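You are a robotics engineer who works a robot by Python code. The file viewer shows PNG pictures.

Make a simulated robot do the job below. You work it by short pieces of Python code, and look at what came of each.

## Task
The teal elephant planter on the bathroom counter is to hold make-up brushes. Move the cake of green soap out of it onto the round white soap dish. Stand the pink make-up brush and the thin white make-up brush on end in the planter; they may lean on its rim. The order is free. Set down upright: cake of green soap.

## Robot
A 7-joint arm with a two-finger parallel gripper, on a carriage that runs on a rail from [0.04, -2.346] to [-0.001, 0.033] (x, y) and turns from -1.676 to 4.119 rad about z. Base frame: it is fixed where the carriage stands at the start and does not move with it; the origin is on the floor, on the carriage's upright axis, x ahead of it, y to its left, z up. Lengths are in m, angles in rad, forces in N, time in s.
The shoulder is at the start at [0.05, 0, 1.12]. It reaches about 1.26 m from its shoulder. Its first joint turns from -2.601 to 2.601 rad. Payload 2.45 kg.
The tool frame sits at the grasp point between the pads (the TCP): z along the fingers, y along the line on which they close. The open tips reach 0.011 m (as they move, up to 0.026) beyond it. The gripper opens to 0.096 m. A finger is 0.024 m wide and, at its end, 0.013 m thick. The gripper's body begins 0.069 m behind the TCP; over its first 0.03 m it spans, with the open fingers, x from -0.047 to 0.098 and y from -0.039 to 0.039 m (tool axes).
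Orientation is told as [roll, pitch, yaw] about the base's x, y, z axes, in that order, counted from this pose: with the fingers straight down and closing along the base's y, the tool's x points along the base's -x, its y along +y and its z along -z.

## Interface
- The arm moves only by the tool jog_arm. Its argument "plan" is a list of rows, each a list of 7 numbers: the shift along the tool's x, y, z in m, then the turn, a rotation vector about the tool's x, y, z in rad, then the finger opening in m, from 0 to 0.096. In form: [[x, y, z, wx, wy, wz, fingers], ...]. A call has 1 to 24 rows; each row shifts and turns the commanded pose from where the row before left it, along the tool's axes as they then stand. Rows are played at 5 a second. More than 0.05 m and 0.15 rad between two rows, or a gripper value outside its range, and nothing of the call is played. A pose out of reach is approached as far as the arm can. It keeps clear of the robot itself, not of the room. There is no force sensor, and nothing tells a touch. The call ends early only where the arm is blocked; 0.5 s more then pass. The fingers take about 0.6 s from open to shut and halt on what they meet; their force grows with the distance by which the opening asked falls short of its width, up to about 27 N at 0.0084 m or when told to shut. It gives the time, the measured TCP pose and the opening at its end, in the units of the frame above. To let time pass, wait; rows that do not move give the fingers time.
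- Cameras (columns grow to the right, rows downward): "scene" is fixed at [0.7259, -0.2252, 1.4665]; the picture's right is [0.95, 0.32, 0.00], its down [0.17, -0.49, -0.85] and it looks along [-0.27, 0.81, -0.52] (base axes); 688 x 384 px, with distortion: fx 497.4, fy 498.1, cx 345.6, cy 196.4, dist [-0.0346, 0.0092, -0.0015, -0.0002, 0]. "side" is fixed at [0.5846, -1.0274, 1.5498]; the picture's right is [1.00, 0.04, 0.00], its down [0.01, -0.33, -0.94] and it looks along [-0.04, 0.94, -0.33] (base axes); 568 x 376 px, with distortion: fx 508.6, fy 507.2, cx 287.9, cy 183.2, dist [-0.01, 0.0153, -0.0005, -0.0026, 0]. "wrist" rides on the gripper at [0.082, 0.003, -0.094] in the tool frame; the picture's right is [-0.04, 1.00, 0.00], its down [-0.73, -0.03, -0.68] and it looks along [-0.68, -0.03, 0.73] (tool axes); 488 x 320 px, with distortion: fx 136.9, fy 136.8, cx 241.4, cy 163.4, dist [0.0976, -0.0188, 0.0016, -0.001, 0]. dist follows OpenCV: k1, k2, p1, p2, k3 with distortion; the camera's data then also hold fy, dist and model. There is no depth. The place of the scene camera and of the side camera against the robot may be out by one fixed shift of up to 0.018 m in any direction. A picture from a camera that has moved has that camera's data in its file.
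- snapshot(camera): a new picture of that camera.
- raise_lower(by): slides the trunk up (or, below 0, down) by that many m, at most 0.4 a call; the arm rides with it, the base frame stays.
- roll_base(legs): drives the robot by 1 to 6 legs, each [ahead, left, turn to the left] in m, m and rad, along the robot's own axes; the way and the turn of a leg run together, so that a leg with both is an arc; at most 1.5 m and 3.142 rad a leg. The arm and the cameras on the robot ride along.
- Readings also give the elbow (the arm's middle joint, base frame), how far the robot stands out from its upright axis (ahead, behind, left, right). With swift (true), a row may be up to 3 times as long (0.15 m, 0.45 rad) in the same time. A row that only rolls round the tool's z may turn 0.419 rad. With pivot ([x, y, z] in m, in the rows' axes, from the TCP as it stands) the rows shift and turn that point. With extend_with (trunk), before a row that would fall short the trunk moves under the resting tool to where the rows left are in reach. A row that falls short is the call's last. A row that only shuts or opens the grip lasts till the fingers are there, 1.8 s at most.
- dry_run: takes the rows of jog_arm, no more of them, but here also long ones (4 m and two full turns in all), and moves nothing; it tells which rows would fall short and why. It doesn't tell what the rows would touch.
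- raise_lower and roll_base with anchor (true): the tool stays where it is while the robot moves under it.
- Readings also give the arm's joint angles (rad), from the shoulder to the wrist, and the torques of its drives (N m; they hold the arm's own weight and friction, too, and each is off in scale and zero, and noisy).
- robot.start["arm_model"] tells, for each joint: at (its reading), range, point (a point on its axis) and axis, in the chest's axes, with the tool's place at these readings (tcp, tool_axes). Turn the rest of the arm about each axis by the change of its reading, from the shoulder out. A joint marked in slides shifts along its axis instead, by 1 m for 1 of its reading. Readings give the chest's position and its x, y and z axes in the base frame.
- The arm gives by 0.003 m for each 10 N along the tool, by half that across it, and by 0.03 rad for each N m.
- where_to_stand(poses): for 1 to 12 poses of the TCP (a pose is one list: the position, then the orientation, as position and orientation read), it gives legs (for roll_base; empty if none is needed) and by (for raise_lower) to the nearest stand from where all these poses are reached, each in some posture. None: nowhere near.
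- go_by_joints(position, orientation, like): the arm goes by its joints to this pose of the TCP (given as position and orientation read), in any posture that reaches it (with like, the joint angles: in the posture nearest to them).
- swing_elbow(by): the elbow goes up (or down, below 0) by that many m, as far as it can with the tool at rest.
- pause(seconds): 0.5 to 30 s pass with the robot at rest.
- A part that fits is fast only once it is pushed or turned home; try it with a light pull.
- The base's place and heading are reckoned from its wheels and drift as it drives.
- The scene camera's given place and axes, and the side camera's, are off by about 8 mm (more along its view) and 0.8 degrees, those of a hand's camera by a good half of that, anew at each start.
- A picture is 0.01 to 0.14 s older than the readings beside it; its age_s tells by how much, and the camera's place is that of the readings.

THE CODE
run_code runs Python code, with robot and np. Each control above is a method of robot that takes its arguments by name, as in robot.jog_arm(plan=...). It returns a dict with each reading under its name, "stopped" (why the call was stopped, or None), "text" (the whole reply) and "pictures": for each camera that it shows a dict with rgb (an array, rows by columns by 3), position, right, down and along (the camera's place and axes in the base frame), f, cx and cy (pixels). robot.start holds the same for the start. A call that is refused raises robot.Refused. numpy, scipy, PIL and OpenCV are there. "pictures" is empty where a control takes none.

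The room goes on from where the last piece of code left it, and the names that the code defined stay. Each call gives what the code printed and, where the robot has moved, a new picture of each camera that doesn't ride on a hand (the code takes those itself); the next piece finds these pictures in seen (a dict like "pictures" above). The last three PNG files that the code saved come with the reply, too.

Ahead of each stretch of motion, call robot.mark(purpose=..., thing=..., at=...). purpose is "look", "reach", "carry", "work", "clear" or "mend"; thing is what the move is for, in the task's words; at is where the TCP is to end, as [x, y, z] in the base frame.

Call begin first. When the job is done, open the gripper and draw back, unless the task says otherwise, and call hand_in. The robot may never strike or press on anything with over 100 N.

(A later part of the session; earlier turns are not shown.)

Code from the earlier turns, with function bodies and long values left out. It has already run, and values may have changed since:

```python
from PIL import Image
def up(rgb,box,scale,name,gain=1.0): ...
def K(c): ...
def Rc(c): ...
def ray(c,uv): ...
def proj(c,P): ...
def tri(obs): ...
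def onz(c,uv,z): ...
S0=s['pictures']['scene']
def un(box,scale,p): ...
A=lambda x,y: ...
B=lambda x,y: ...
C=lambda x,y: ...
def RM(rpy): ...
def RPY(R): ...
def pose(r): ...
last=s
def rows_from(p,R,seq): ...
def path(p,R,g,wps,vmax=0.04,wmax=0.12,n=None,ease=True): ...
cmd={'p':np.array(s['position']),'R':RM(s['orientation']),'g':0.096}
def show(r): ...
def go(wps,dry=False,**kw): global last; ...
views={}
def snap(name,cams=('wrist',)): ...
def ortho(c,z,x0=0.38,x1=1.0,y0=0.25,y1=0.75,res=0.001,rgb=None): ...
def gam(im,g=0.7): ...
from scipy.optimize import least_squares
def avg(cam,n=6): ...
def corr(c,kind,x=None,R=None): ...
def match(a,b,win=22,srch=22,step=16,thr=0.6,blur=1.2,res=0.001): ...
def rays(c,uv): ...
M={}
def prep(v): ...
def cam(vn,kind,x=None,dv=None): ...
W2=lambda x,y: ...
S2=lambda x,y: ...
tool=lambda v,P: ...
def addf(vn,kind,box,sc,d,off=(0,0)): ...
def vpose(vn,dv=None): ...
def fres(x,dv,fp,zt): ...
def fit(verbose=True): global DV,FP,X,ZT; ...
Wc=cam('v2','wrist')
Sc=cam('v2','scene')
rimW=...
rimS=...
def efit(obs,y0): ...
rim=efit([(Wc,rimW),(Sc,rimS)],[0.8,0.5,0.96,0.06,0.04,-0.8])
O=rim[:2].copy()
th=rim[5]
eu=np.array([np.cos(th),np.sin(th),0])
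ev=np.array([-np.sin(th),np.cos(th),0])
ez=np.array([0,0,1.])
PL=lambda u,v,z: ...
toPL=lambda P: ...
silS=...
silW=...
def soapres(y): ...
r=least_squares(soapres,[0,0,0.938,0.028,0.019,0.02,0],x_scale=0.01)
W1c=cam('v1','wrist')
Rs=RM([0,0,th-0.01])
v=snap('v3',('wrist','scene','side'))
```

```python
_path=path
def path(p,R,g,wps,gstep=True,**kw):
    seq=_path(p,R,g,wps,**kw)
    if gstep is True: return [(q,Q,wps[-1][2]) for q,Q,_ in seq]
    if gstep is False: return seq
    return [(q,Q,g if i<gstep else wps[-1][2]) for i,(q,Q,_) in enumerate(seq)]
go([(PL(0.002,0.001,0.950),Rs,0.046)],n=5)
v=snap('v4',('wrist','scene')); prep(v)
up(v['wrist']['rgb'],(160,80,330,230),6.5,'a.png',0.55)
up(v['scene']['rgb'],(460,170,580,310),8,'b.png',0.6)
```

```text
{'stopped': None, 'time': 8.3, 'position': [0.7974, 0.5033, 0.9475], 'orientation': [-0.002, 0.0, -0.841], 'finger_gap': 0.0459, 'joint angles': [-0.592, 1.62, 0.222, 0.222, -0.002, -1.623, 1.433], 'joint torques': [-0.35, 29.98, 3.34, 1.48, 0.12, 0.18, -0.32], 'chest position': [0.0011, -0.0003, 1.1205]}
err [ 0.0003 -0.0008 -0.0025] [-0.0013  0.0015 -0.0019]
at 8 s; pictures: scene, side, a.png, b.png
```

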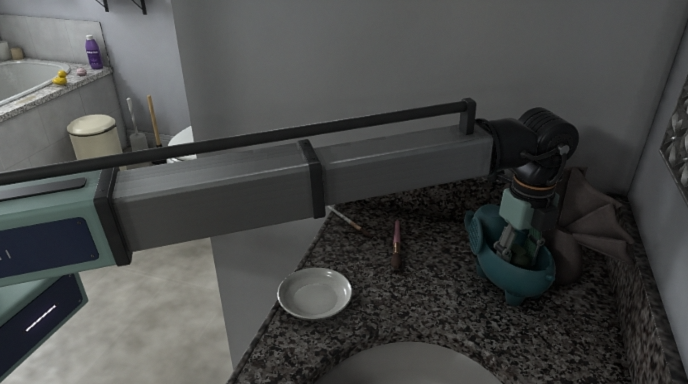

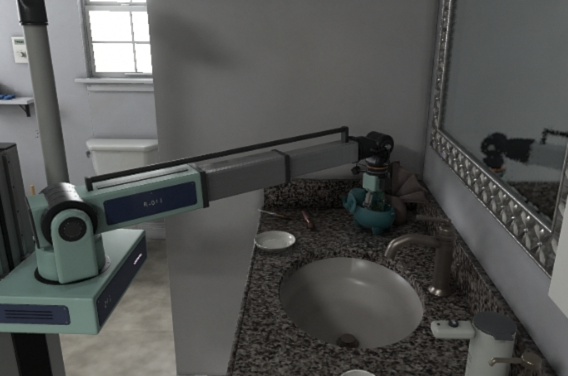

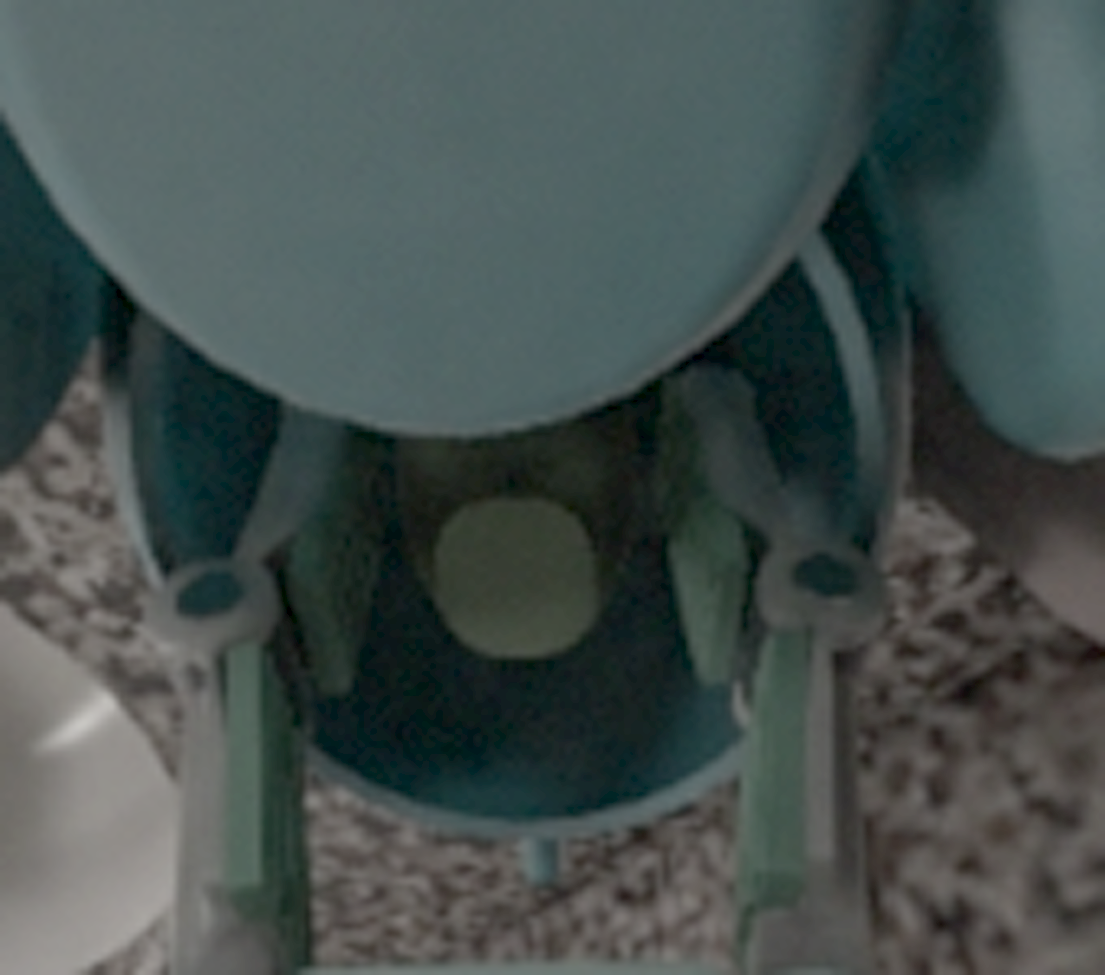

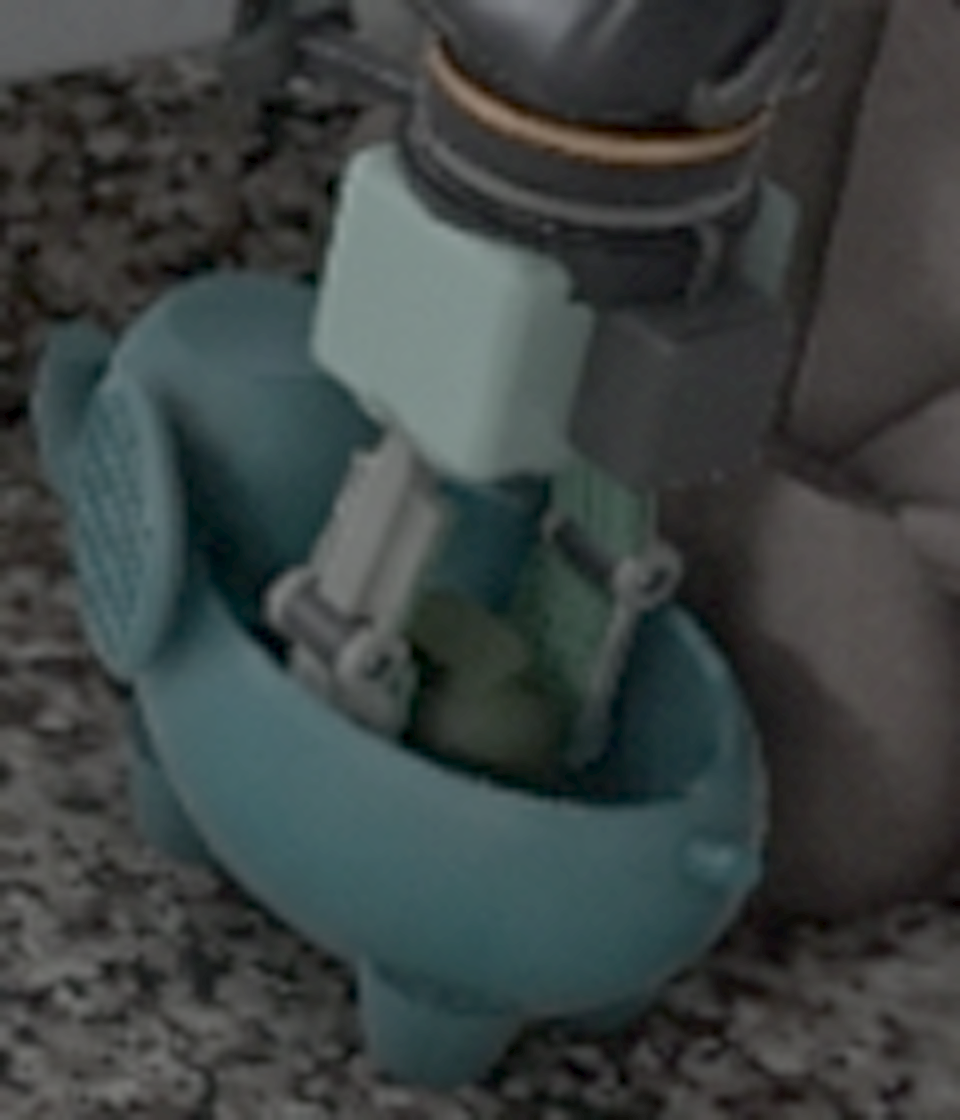

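```python
def grip(g):
    global last
    r=robot.jog_arm(plan=[[0,0,0,0,0,0,g]]); last=r; cmd['g']=g; show(r); return r
grip(0.031)
v=snap('v5',('wrist','scene')); prep(v)
up(v['wrist']['rgb'],(160,80,330,230),6.5,'a.png',0.55)
up(v['scene']['rgb'],(460,170,580,310),8,'b.png',0.6)
```

```text
{'stopped': None, 'time': 9.1, 'position': [0.7974, 0.5033, 0.9476], 'orientation': [-0.002, -0.002, -0.841], 'finger_gap': 0.0353, 'joint angles': [-0.592, 1.62, 0.222, 0.222, -0.002, -1.623, 1.433], 'joint torques': [-0.54, 30.77, 4.19, 1.97, 0.04, 0.11, -0.37], 'chest position': [0.0011, -0.0003, 1.1205]}
at 9 s; pictures: scene, side, a.png, b.png
```

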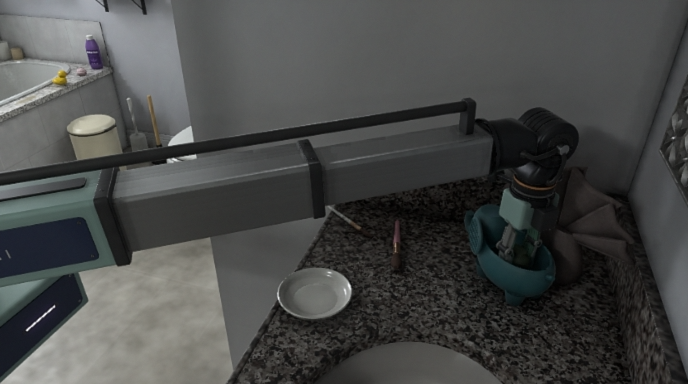

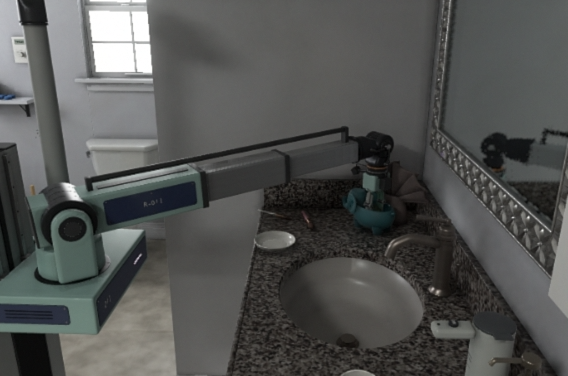

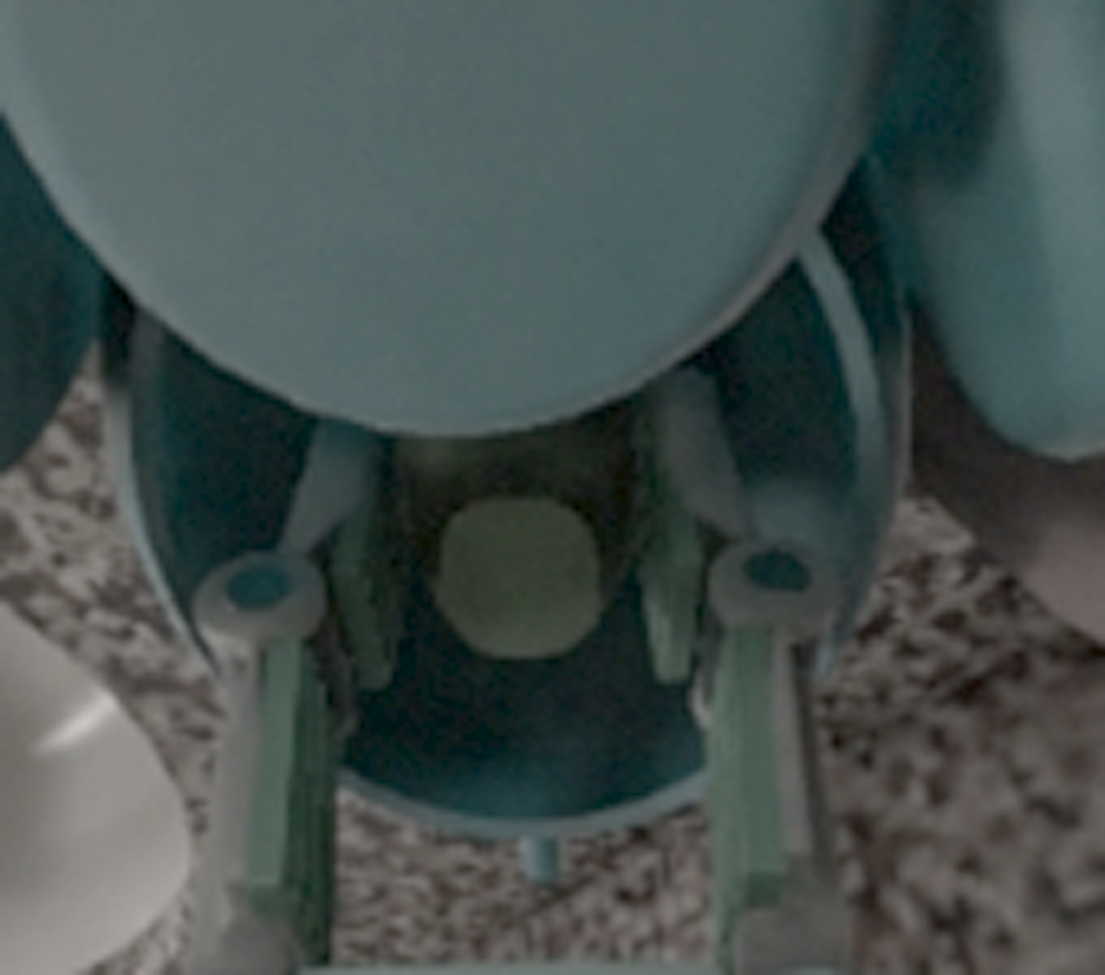

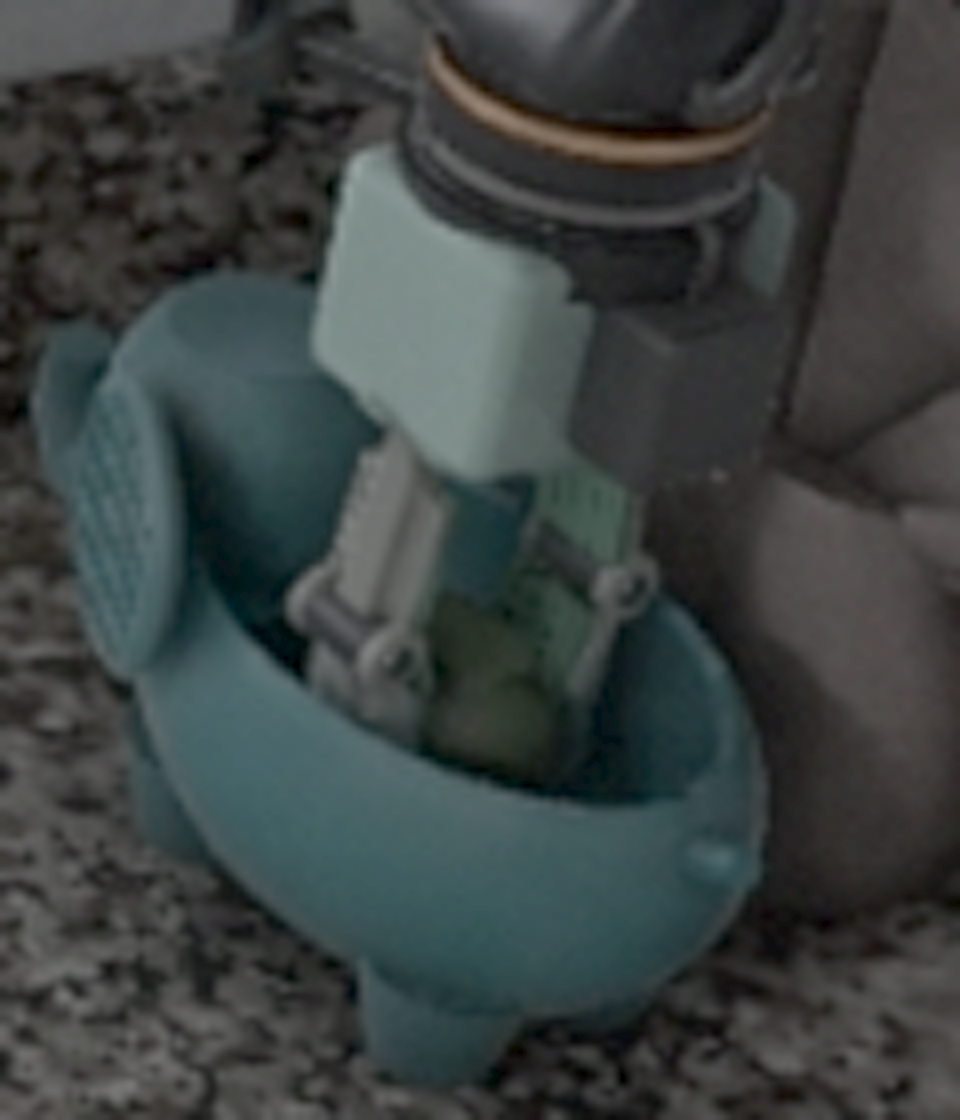

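```python
def sync():
    cmd['p'],cmd['R']=np.array(last['position'],float),cmd['R']
sync()
robot.mark(purpose='carry',thing='cake of green soap',at=[0.488,0.358,0.925])
go([(PL(0.003,0.0,1.0),Rs,0.031),(PL(0.008,-0.006,1.055),Rs,0.031)],vmax=0.025)
v=snap('v6',('wrist','scene','side')); v['wrist']=avg('wrist',8); v['scene']=avg('scene',8); prep(v)
up(v['wrist']['rgb'],(180,50,320,200),7,'a.png',0.45)
up(v['scene']['rgb'],(460,160,580,310),7,'b.png',0.5)
up(v['side']['rgb'],(340,150,410,240),11,'c.png',0.6)
```

```text
{'stopped': None, 'time': 11.1, 'position': [0.7964, 0.4949, 1.0575], 'orientation': [-0.002, -0.002, -0.841], 'finger_gap': 0.0353, 'joint angles': [-0.585, 1.742, 0.225, 0.225, -0.002, -1.744, 1.426], 'joint torques': [0.2, 31.84, 8.55, 6.37, 0.09, 0.06, -0.42], 'chest position': [0.0012, -0.0003, 1.1205]}
err [ 0.0004 -0.0001  0.0025] [-0.0028  0.0002 -0.0019]
at 11 s; pictures: scene, side, a.png, b.png, c.png
```

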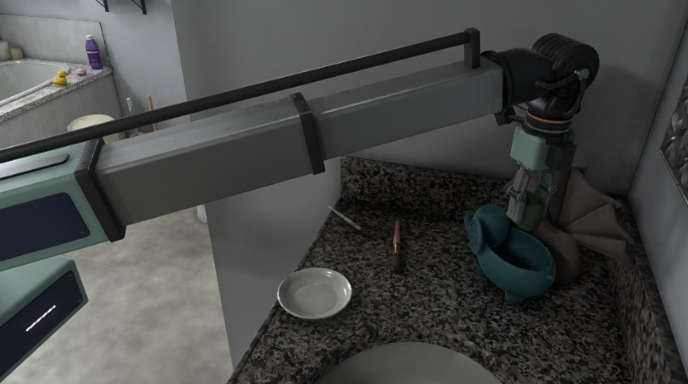

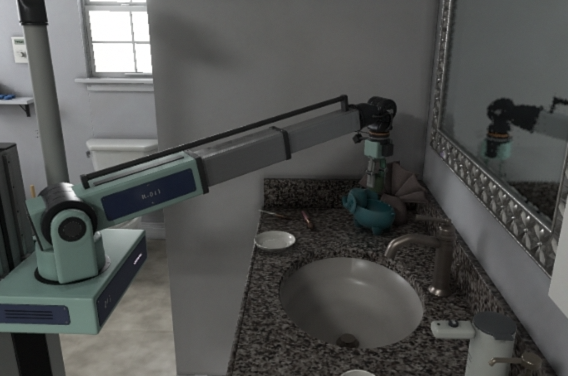

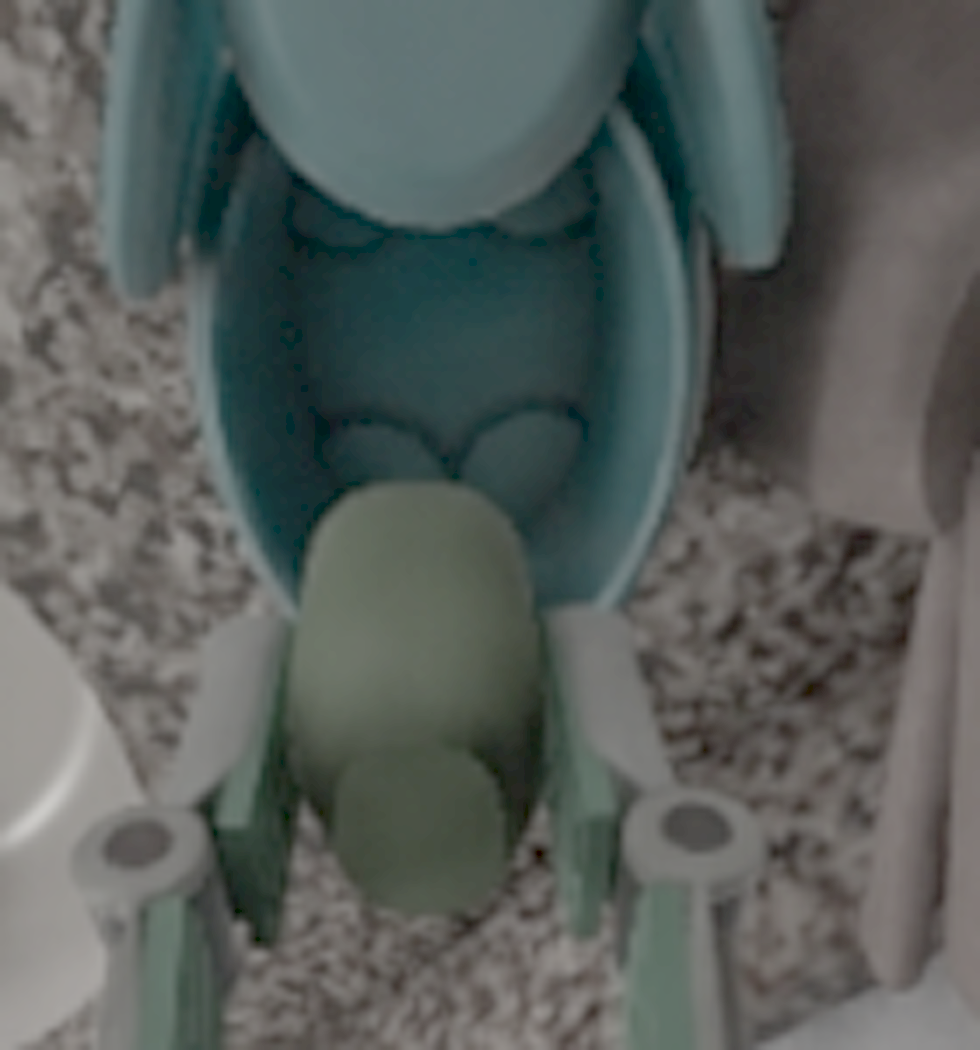

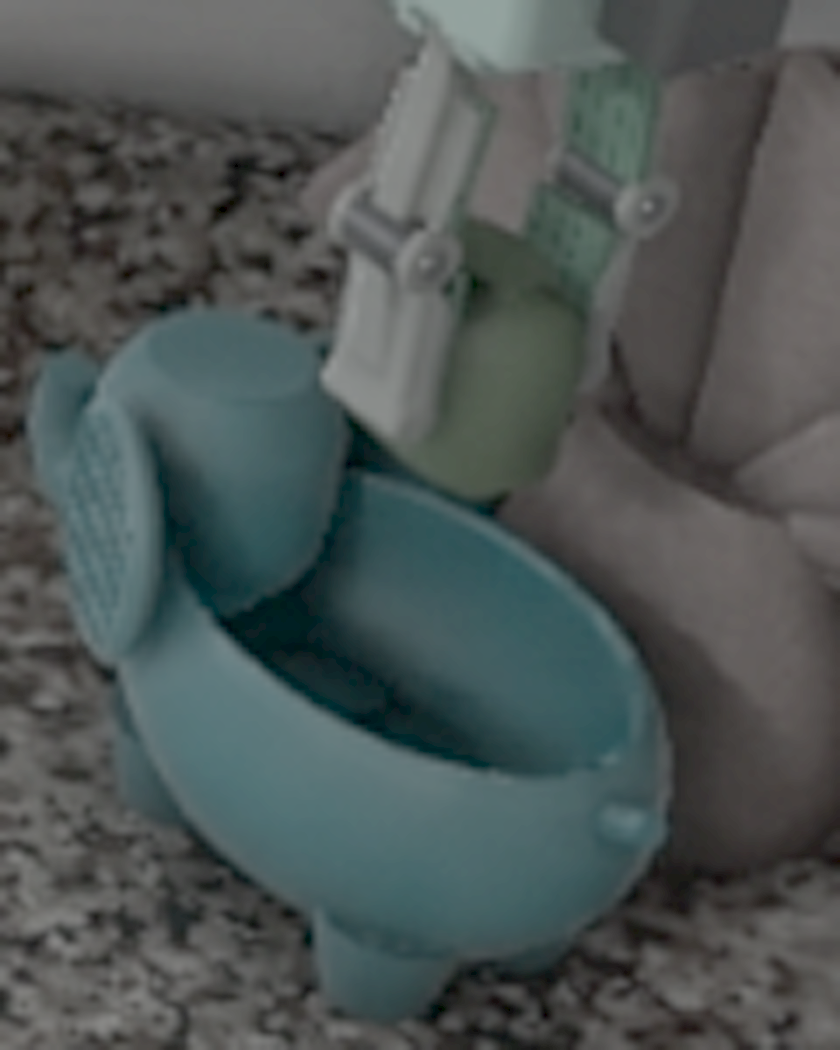

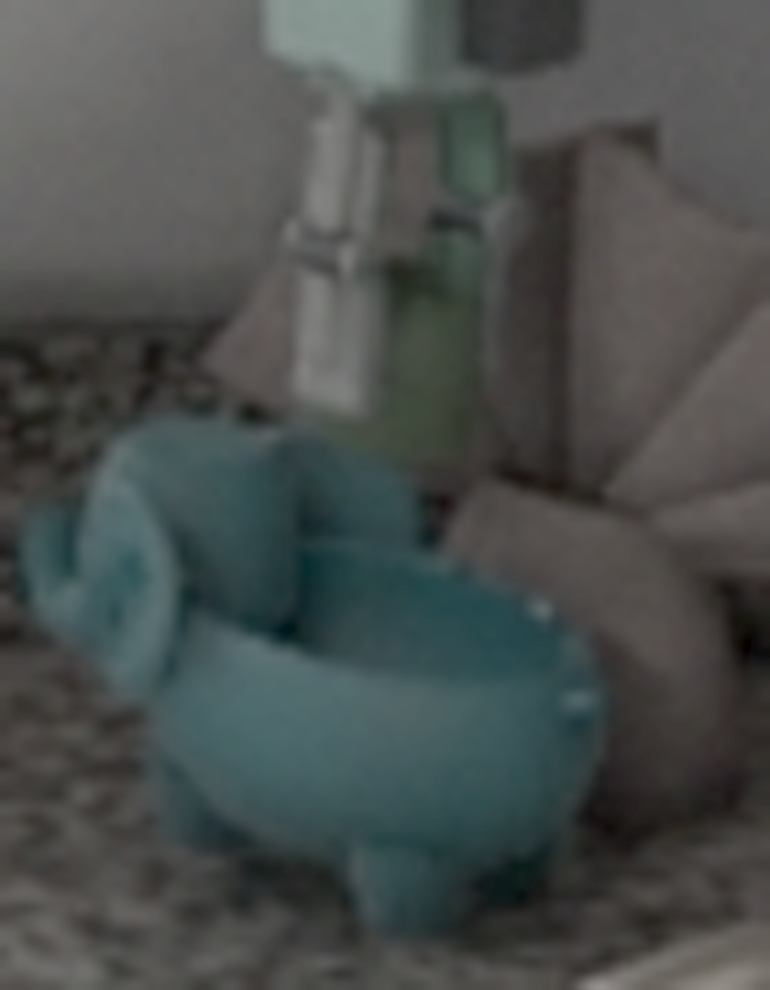

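```python
cmd['p']=cmd['p']+np.array([-0.0003,0.0008,0.0024])
W6=cam('v6','wrist');S6=cam('v6','scene');D6=cam('v6','side')
pw=[un((180,50),7,p) for p in [(330,512),(360,488),(415,480),(470,487),(505,515)]]
ps=[un((460,160),7,p) for p in [(400,455),(440,485),(480,500),(520,490),(548,467)]]
pd=[un((340,150),11,p) for p in [(400,460),(440,463)]]
v=views['v6']
print('top',tool(v,tri([(W6,un((180,50),7,(422,828))),(S6,un((460,160),7,(497,258)))])[0]))
for dz in (0.034,0.038,0.042,0.046,0.05):
    z=v['p'][2]-dz
    print(dz,'W',[tool(v,onz(W6,p,z))[:2].tolist() for p in pw]); print('   S',[tool(v,onz(S6,p,z))[:2].tolist() for p in ps]); print('   D',[tool(v,onz(D6,p,z))[:2].tolist() for p in pd])
```

```text
top [ 0.0003  0.0005 -0.0072]
0.034 W [[0.0246, -0.0121], [0.028, -0.0075], [0.0289, 0.0003], [0.0276, 0.008], [0.0232, 0.013]]
   S [[-0.0076, -0.0227], [-0.0204, -0.0224], [-0.0285, -0.0181], [-0.0291, -0.0073], [-0.0246, 0.0047]]
   D [[-0.027, -0.0281], [-0.0356, -0.0213]]
0.038 W [[0.0226, -0.0127], [0.0262, -0.0079], [0.0271, 0.0002], [0.0258, 0.0081], [0.0212, 0.0133]]
   S [[-0.0033, -0.0182], [-0.0162, -0.0178], [-0.0244, -0.0134], [-0.025, -0.0025], [-0.0205, 0.0095]]
   D [[-0.0197, -0.0195], [-0.0284, -0.0126]]
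0.042 W [[0.0206, -0.0131], [0.0243, -0.0082], [0.0252, 0.0001], [0.0239, 0.0083], [0.0191, 0.0136]]
   S [[0.001, -0.0135], [-0.0121, -0.0132], [-0.0203, -0.0088], [-0.0209, 0.0022], [-0.0164, 0.0144]]
   D [[-0.0125, -0.0109], [-0.0212, -0.004]]
0.046 W [[0.0187, -0.0136], [0.0224, -0.0085], [0.0234, -0.0], [0.022, 0.0083], [0.0172, 0.0138]]
   S [[0.0053, -0.009], [-0.0079, -0.0086], [-0.0162, -0.0042], [-0.0168, 0.0069], [-0.0122, 0.0192]]
   D [[-0.0052, -0.0024], [-0.014, 0.0047]]
0.05 W [[0.0167, -0.0141], [0.0205, -0.0089], [0.0215, -0.0001], [0.0201, 0.0085], [0.0151, 0.0142]]
   S [[0.0096, -0.0043], [-0.0037, -0.004], [-0.012, 0.0005], [-0.0126, 0.0116], [-0.0081, 0.024]]
   D [[0.0021, 0.0063], [-0.0068, 0.0133]]
at 11 s; pictures: none, as the robot has not moved
```

```python
Rd=RM([0,0,-0.84])
go([((0.66,0.43,1.045),Rd,0.031),((0.51,0.366,0.985),Rd,0.031),((0.488,0.358,0.938),Rd,0.031)],vmax=0.036)
v=snap('v7',('wrist','scene','side')); v['scene']=avg('scene',4); v['side']=avg('side',4); prep(v)
up(v['wrist']['rgb'],(120,30,370,230),4.5,'a.png',0.8)
up(v['scene']['rgb'],(265,220,365,330),9,'b.png',0.8)
up(v['side']['rgb'],(245,200,305,260),14,'c.png',0.8)
```

```text
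{'stopped': None, 'time': 14.2, 'position': [0.4897, 0.3562, 0.9376], 'orientation': [-0.002, -0.002, -0.841], 'finger_gap': 0.0353, 'joint angles': [-0.681, 1.632, 0.054, 0.054, -0.002, -1.635, 1.522], 'joint torques': [-0.11, 19.38, 4.34, 1.8, 0.12, 0.14, -0.28], 'chest position': [0.0011, -0.0003, 1.1205]}
err [ 0.0017 -0.0018 -0.0004] [-0.0028  0.0002 -0.001 ]
at 14 s; pictures: scene, side, a.png, b.png, c.png
```

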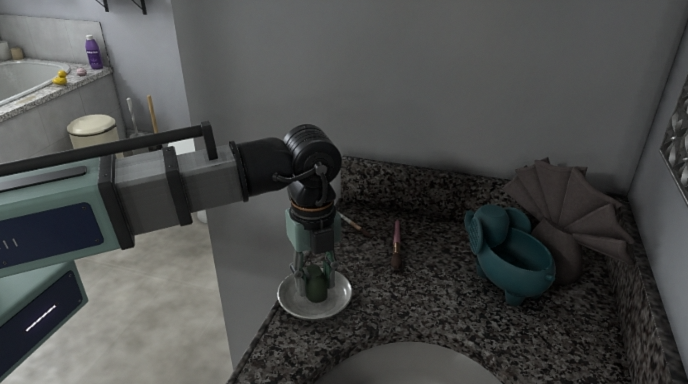

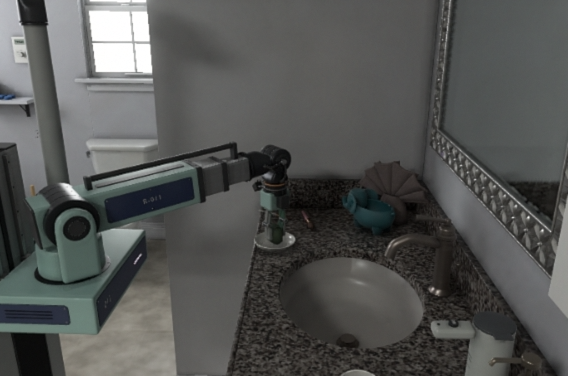

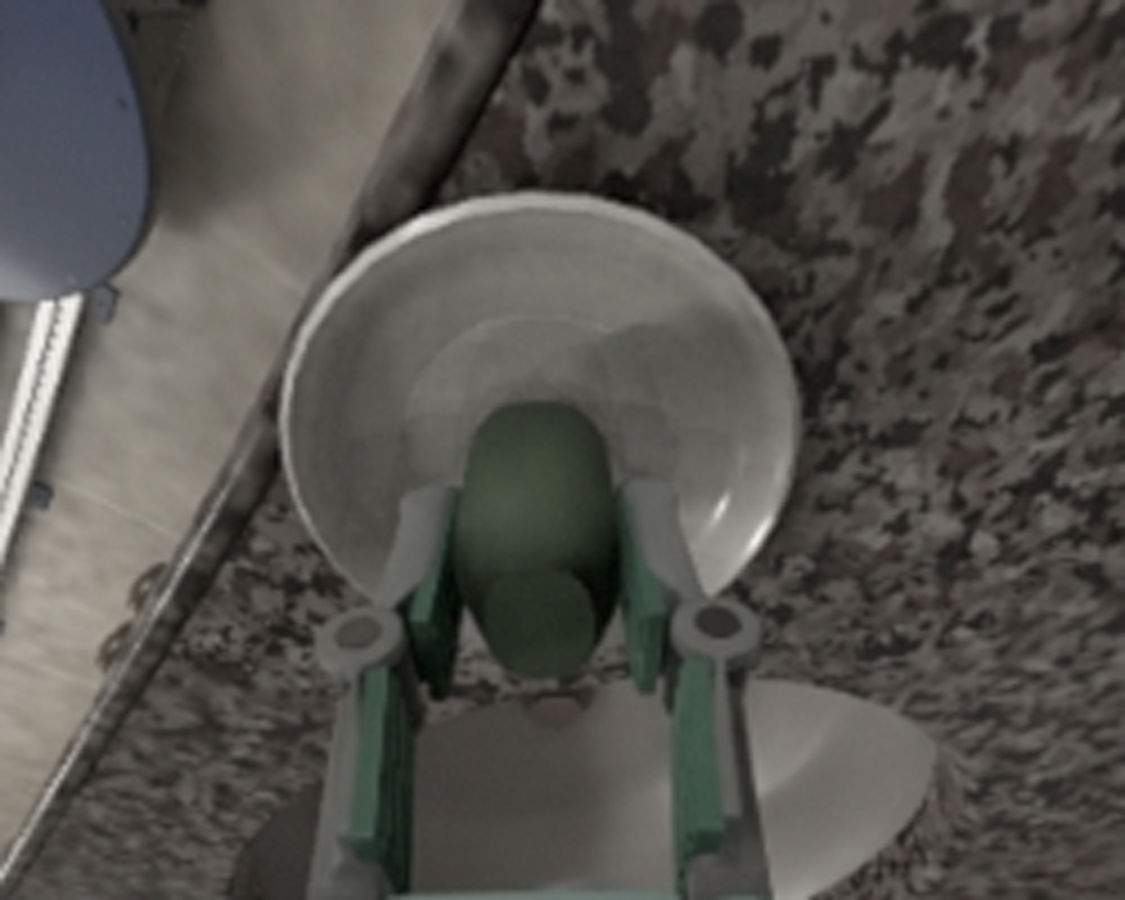

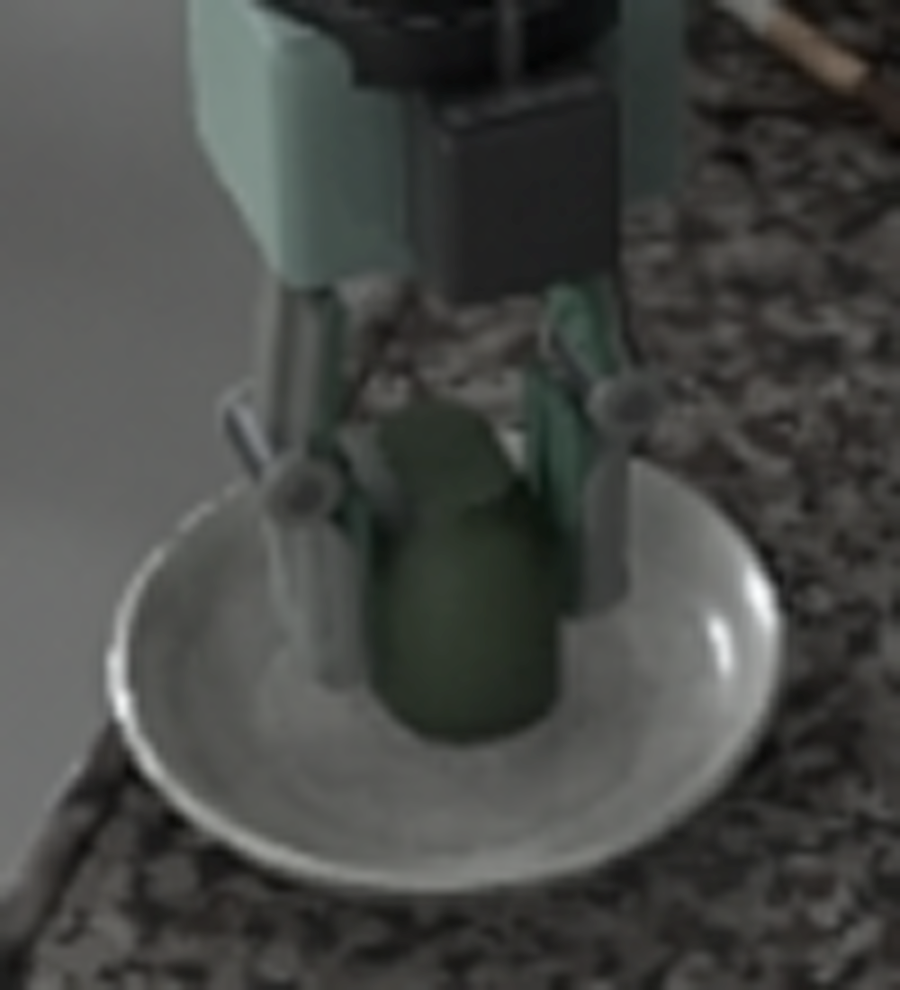

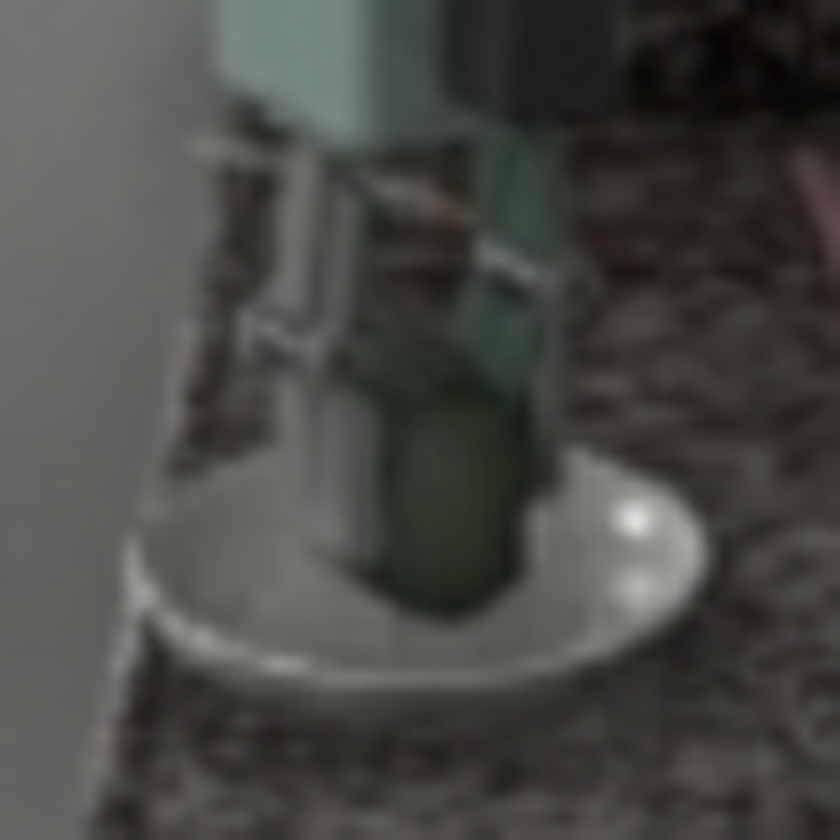

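```python
v=views['v7']
m=match(('v0','scene'),('v7','wrist'),win=14,srch=8,step=10,thr=0.65,blur=1.0); print(len(m),np.median([x[5:] for x in m],0)); M[('v0','scene'),('v7','wrist')]=m
m=match(('v0','scene'),('v6','wrist'),win=14,srch=8,step=14,thr=0.65,blur=1.0); print(len(m),np.median([x[5:] for x in m],0)); M[('v0','scene'),('v6','wrist')]=m
addf('v7','wrist',(120,30),4.5,{('h',-1,1):(357,631),('h',1,1):(719,621)})
addf('v7','scene',(265,220),9,{('h',-1,-1):(303,493),('h',1,-1):(630,403)})
fit()
W7=cam('v7','wrist');S7=cam('v7','scene');D7=cam('v7','side');Sc=S7
dish_floor=efit([(Sc,[un((270,255),12,p) for p in [(288,500),(350,408),(460,360),(640,352),(760,420),(808,510),(760,630),(640,703),(520,720),(380,670),(300,590)]]),(W7,[un((120,30),4.5,p) for p in [(405,420),(425,372),(470,330),(530,314),(600,324),(660,375),(678,430)]])],[0.485,0.35,0.885,0.036,0.035,0])
p7,R7=vpose('v7'); print(p7)
pw=[un((120,30),4.5,p) for p in [(482,420),(505,403),(540,400),(575,404),(597,422)]]
ps=[un((265,220),9,p) for p in [(375,680),(405,722),(460,742),(520,730),(555,700)]]
pd=[un((245,200),14,p) for p in [(340,568),(390,598),(445,618),(490,605),(520,575)]]
for dz in (0.036,0.038,0.040,0.042):
    z=p7[2]-dz; t=lambda c,ps:[(R7.T@(onz(c,p,z)-p7))[:2].round(4).tolist() for p in ps]
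    print(dz,'W',t(W7,pw)); print('   S',t(S7,ps)); print('   D',t(D7,pd))
```

```text
556 [1.6633067  0.36712694]
160 [-0.03061867  0.28500772]
X [-0.0017, 0.0104, -0.0018, 0.0048, -0.0133, -0.0002, 0.0026, 0.0095, 0.0038, -0.0012, 0.0023, 0.0057, 0.0008, -0.0038, -0.0057, 0.0036, -0.0079, -0.001, 0.8787]
sd [0.0011, 0.001, 0.0012, 0.0005, 0.0013, 0.0007, 0.0031, 0.0023, 0.002, 0.0008, 0.0019, 0.0006, 0.0002, 0.0007, 0.0008, 0.001, 0.0013, 0.0011, 0.0011]
{'v0': [0.0006, 0.0001, -0.0005, 0.0002, -0.0013, -0.0002], 'v1': [-0.0002, 0.0004, -0.0001, 0.0007, -0.0011, 0.0007], 'v2': [-0.0001, -0.0005, 0.0001, -0.0007, -0.0001, 0.0003], 'v6': [0.0001, 0.0001, 0.0004, -0.0001, -0.0, 0.0], 'v7': [-0.0004, -0.0002, 0.0001, -0.0006, 0.0017, 0.0004]}
[ 0.0108  0.0428  0.0122  0.0115  0.0462  0.0022 -0.0015] {'v0': np.float64(0.0112), 'v1': np.float64(0.0196), 'v2': np.float64(0.0232), 'v7': np.float64(0.0265)}
('v0', 'scene') ('v1', 'wrist') 369 0.19 0.97
('v0', 'scene') ('v2', 'wrist') 173 0.18 0.96
('v0', 'scene') ('v0', 'wrist') 400 0.33 0.96
('v1', 'wrist') ('v2', 'wrist') 177 0.21 0.99
('v1', 'wrist') ('v0', 'wrist') 387 0.39 0.95
('v0', 'scene') ('v0', 'side') 444 0.5 0.9
('v0', 'scene') ('v7', 'wrist') 556 0.21 0.99
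('v0', 'scene') ('v6', 'wrist') 160 0.17 0.98
finger rms px 0.46 1.04
[0.4885 0.3584 0.885  0.0363 0.0374 0.7984] 0.0009
[0.48975862 0.35627364 0.93837656]
0.036 W [[0.0233, -0.0124], [0.0271, -0.0068], [0.0275, 0.001], [0.0263, 0.0088], [0.0218, 0.0138]]
   S [[-0.0027, -0.0162], [-0.015, -0.015], [-0.0238, -0.0078], [-0.0251, 0.0031], [-0.0204, 0.0118]]
   D [[0.0045, -0.0188], [-0.0137, -0.0194], [-0.0285, -0.0164], [-0.0295, -0.0052], [-0.022, 0.0088]]
0.038 W [[0.0223, -0.0127], [0.0261, -0.0071], [0.0266, 0.001], [0.0254, 0.0088], [0.0209, 0.0138]]
   S [[-0.0006, -0.0156], [-0.0131, -0.0144], [-0.0217, -0.0071], [-0.0231, 0.0039], [-0.0184, 0.0126]]
   D [[0.0079, -0.0162], [-0.0104, -0.0169], [-0.0252, -0.0138], [-0.0262, -0.0026], [-0.0187, 0.0114]]
0.04 W [[0.0213, -0.0129], [0.0252, -0.0072], [0.0257, 0.0008], [0.0244, 0.0088], [0.0198, 0.014]]
   S [[0.0015, -0.0149], [-0.011, -0.0137], [-0.0198, -0.0064], [-0.0212, 0.0046], [-0.0164, 0.0134]]
   D [[0.0113, -0.0137], [-0.0071, -0.0143], [-0.0219, -0.0113], [-0.023, -0.0], [-0.0154, 0.014]]
0.042 W [[0.0202, -0.0132], [0.0243, -0.0074], [0.0247, 0.0008], [0.0235, 0.009], [0.0188, 0.0142]]
   S [[0.0036, -0.0142], [-0.009, -0.013], [-0.0178, -0.0057], [-0.0192, 0.0054], [-0.0145, 0.0142]]
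   D [[0.0147, -0.0112], [-0.0038, -0.0118], [-0.0186, -0.0087], [-0.0196, 0.0026], [-0.0122, 0.0166]]
at 14 s; pictures: none, as the robot has not moved
```

```python
go([((0.488,0.359,0.9238),Rd,0.031)],n=4)
v=snap('v8',('wrist','scene')); prep(v)
up(v['wrist']['rgb'],(120,30,370,230),4.5,'a.png',0.8)
up(v['scene']['rgb'],(265,220,365,330),9,'b.png',0.8)
```

```text
{'stopped': None, 'time': 15.4, 'position': [0.489, 0.356, 0.9279], 'orientation': [-0.001, -0.002, -0.841], 'finger_gap': 0.0359, 'joint angles': [-0.682, 1.613, 0.054, 0.054, -0.002, -1.616, 1.524], 'joint torques': [-2.09, 11.44, 2.75, 0.3, 0.55, 0.3, -0.27], 'chest position': [-0.0001, -0.0009, 1.1204]}
err [ 0.001  -0.003   0.0041] [-0.0022 -0.0006 -0.001 ]
at 15 s; pictures: scene, side, a.png, b.png
```

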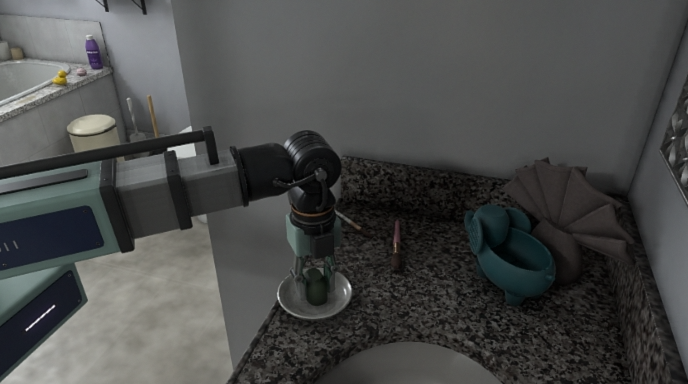

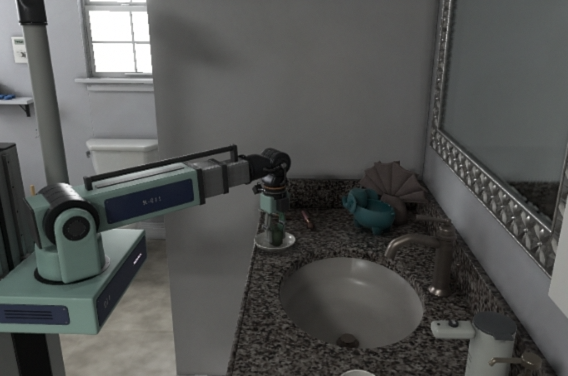

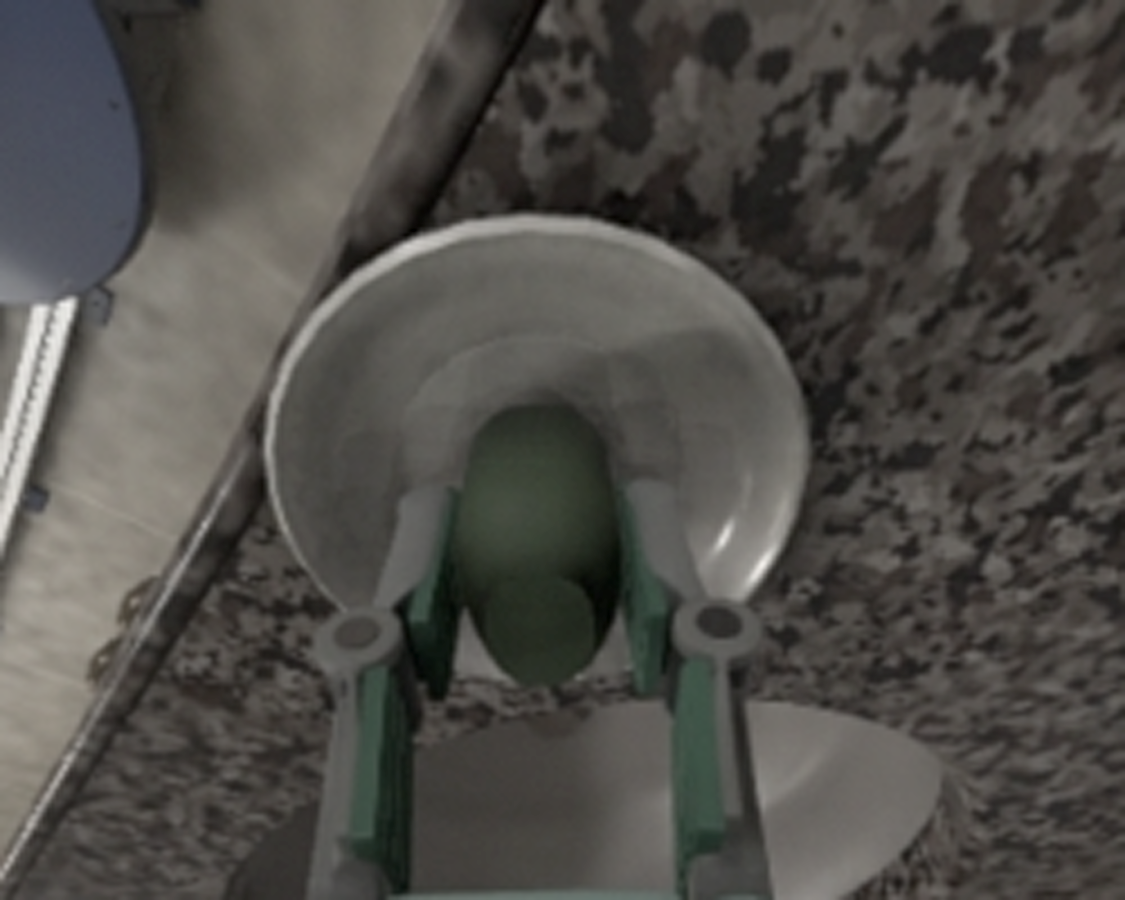

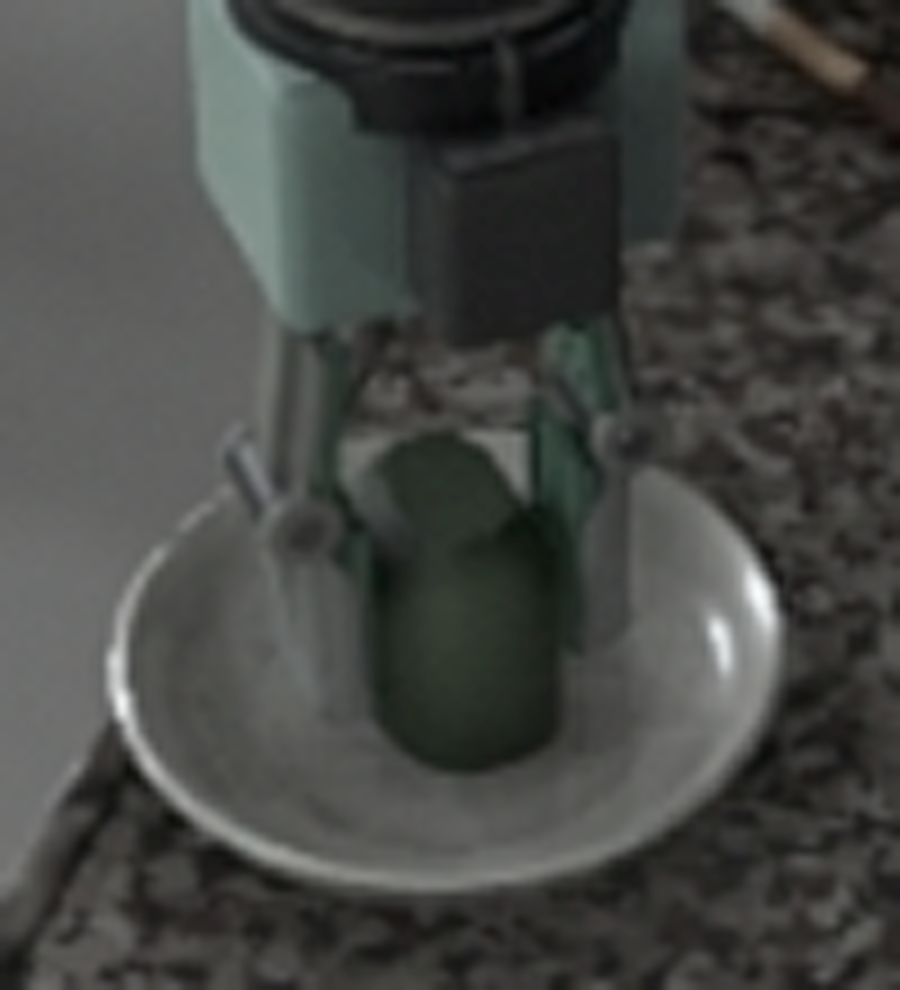

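```python
W6=cam('v6','wrist');S6=cam('v6','scene')
for z in (0.905,0.912):
    for k,ps in {'rearL':[(325,450),(350,420),(400,422),(440,455)],'rearR':[(460,470),(490,420),(550,403),(585,425)],'frontL':[(290,200),(305,235),(345,248),(385,235)],'frontR':[(495,222),(540,237),(580,222),(597,190)],'floor':[(300,330),(595,320)]}.items():
        print(z,k,[toPL(onz(W6,un((180,50),7,p),z))[:2].tolist() for p in ps])
    print(z,'scene frontR',[toPL(onz(S6,un((460,160),7,p),z))[:2].tolist() for p in [(280,655),(330,660),(375,690),(385,705),(360,718)]])
up(views['v6']['wrist']['rgb'],(195,20,295,140),10,'a.png',0.35)
up(views['v6']['scene']['rgb'],(475,210,555,280),14,'b.png',0.35)
a=ortho(cam('v1','wrist'),0.886,0.39,0.63,0.44,0.68,0.0004); b=ortho(cam('v6','scene'),0.886,0.39,0.63,0.44,0.68,0.0004); c=ortho(cam('v0','wrist'),0.886,0.39,0.63,0.44,0.68,0.0004); d=ortho(cam('v6','side'),0.886,0.39,0.63,0.44,0.68,0.0004)
Image.fromarray(gam(np.vstack([np.hstack([a,b]),np.hstack([c,d])]))).save('c.png')
```

```text
0.905 rearL [[0.0256, -0.0322], [0.0182, -0.0247], [0.0192, -0.0119], [0.0283, -0.002]]
0.905 rearR [[0.0326, 0.0032], [0.0199, 0.0112], [0.0165, 0.0264], [0.0225, 0.0357]]
0.905 frontL [[-0.0292, -0.0325], [-0.0226, -0.0302], [-0.0198, -0.0215], [-0.0219, -0.0122]]
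0.905 frontR [[-0.0232, 0.0124], [-0.0198, 0.0226], [-0.0221, 0.0314], [-0.0278, 0.0347]]
0.905 floor [[-0.0033, -0.0343], [-0.0021, 0.0363]]
0.905 scene frontR [[-0.0504, 0.0177], [-0.0433, 0.0282], [-0.0286, 0.0307], [-0.0226, 0.0289], [-0.0212, 0.0195]]
0.912 rearL [[0.0226, -0.0312], [0.0154, -0.024], [0.0164, -0.0115], [0.0252, -0.002]]
0.912 rearR [[0.0294, 0.0031], [0.0171, 0.0109], [0.0137, 0.0256], [0.0196, 0.0347]]
0.912 frontL [[-0.0307, -0.0316], [-0.0243, -0.0293], [-0.0215, -0.0209], [-0.0236, -0.0119]]
0.912 frontR [[-0.0248, 0.0121], [-0.0215, 0.022], [-0.0238, 0.0304], [-0.0293, 0.0337]]
0.912 floor [[-0.0056, -0.0333], [-0.0043, 0.0353]]
0.912 scene frontR [[-0.0437, 0.0107], [-0.0367, 0.0212], [-0.0222, 0.0236], [-0.0164, 0.0218], [-0.0149, 0.0125]]
at 15 s; pictures: a.png, b.png, c.png
```

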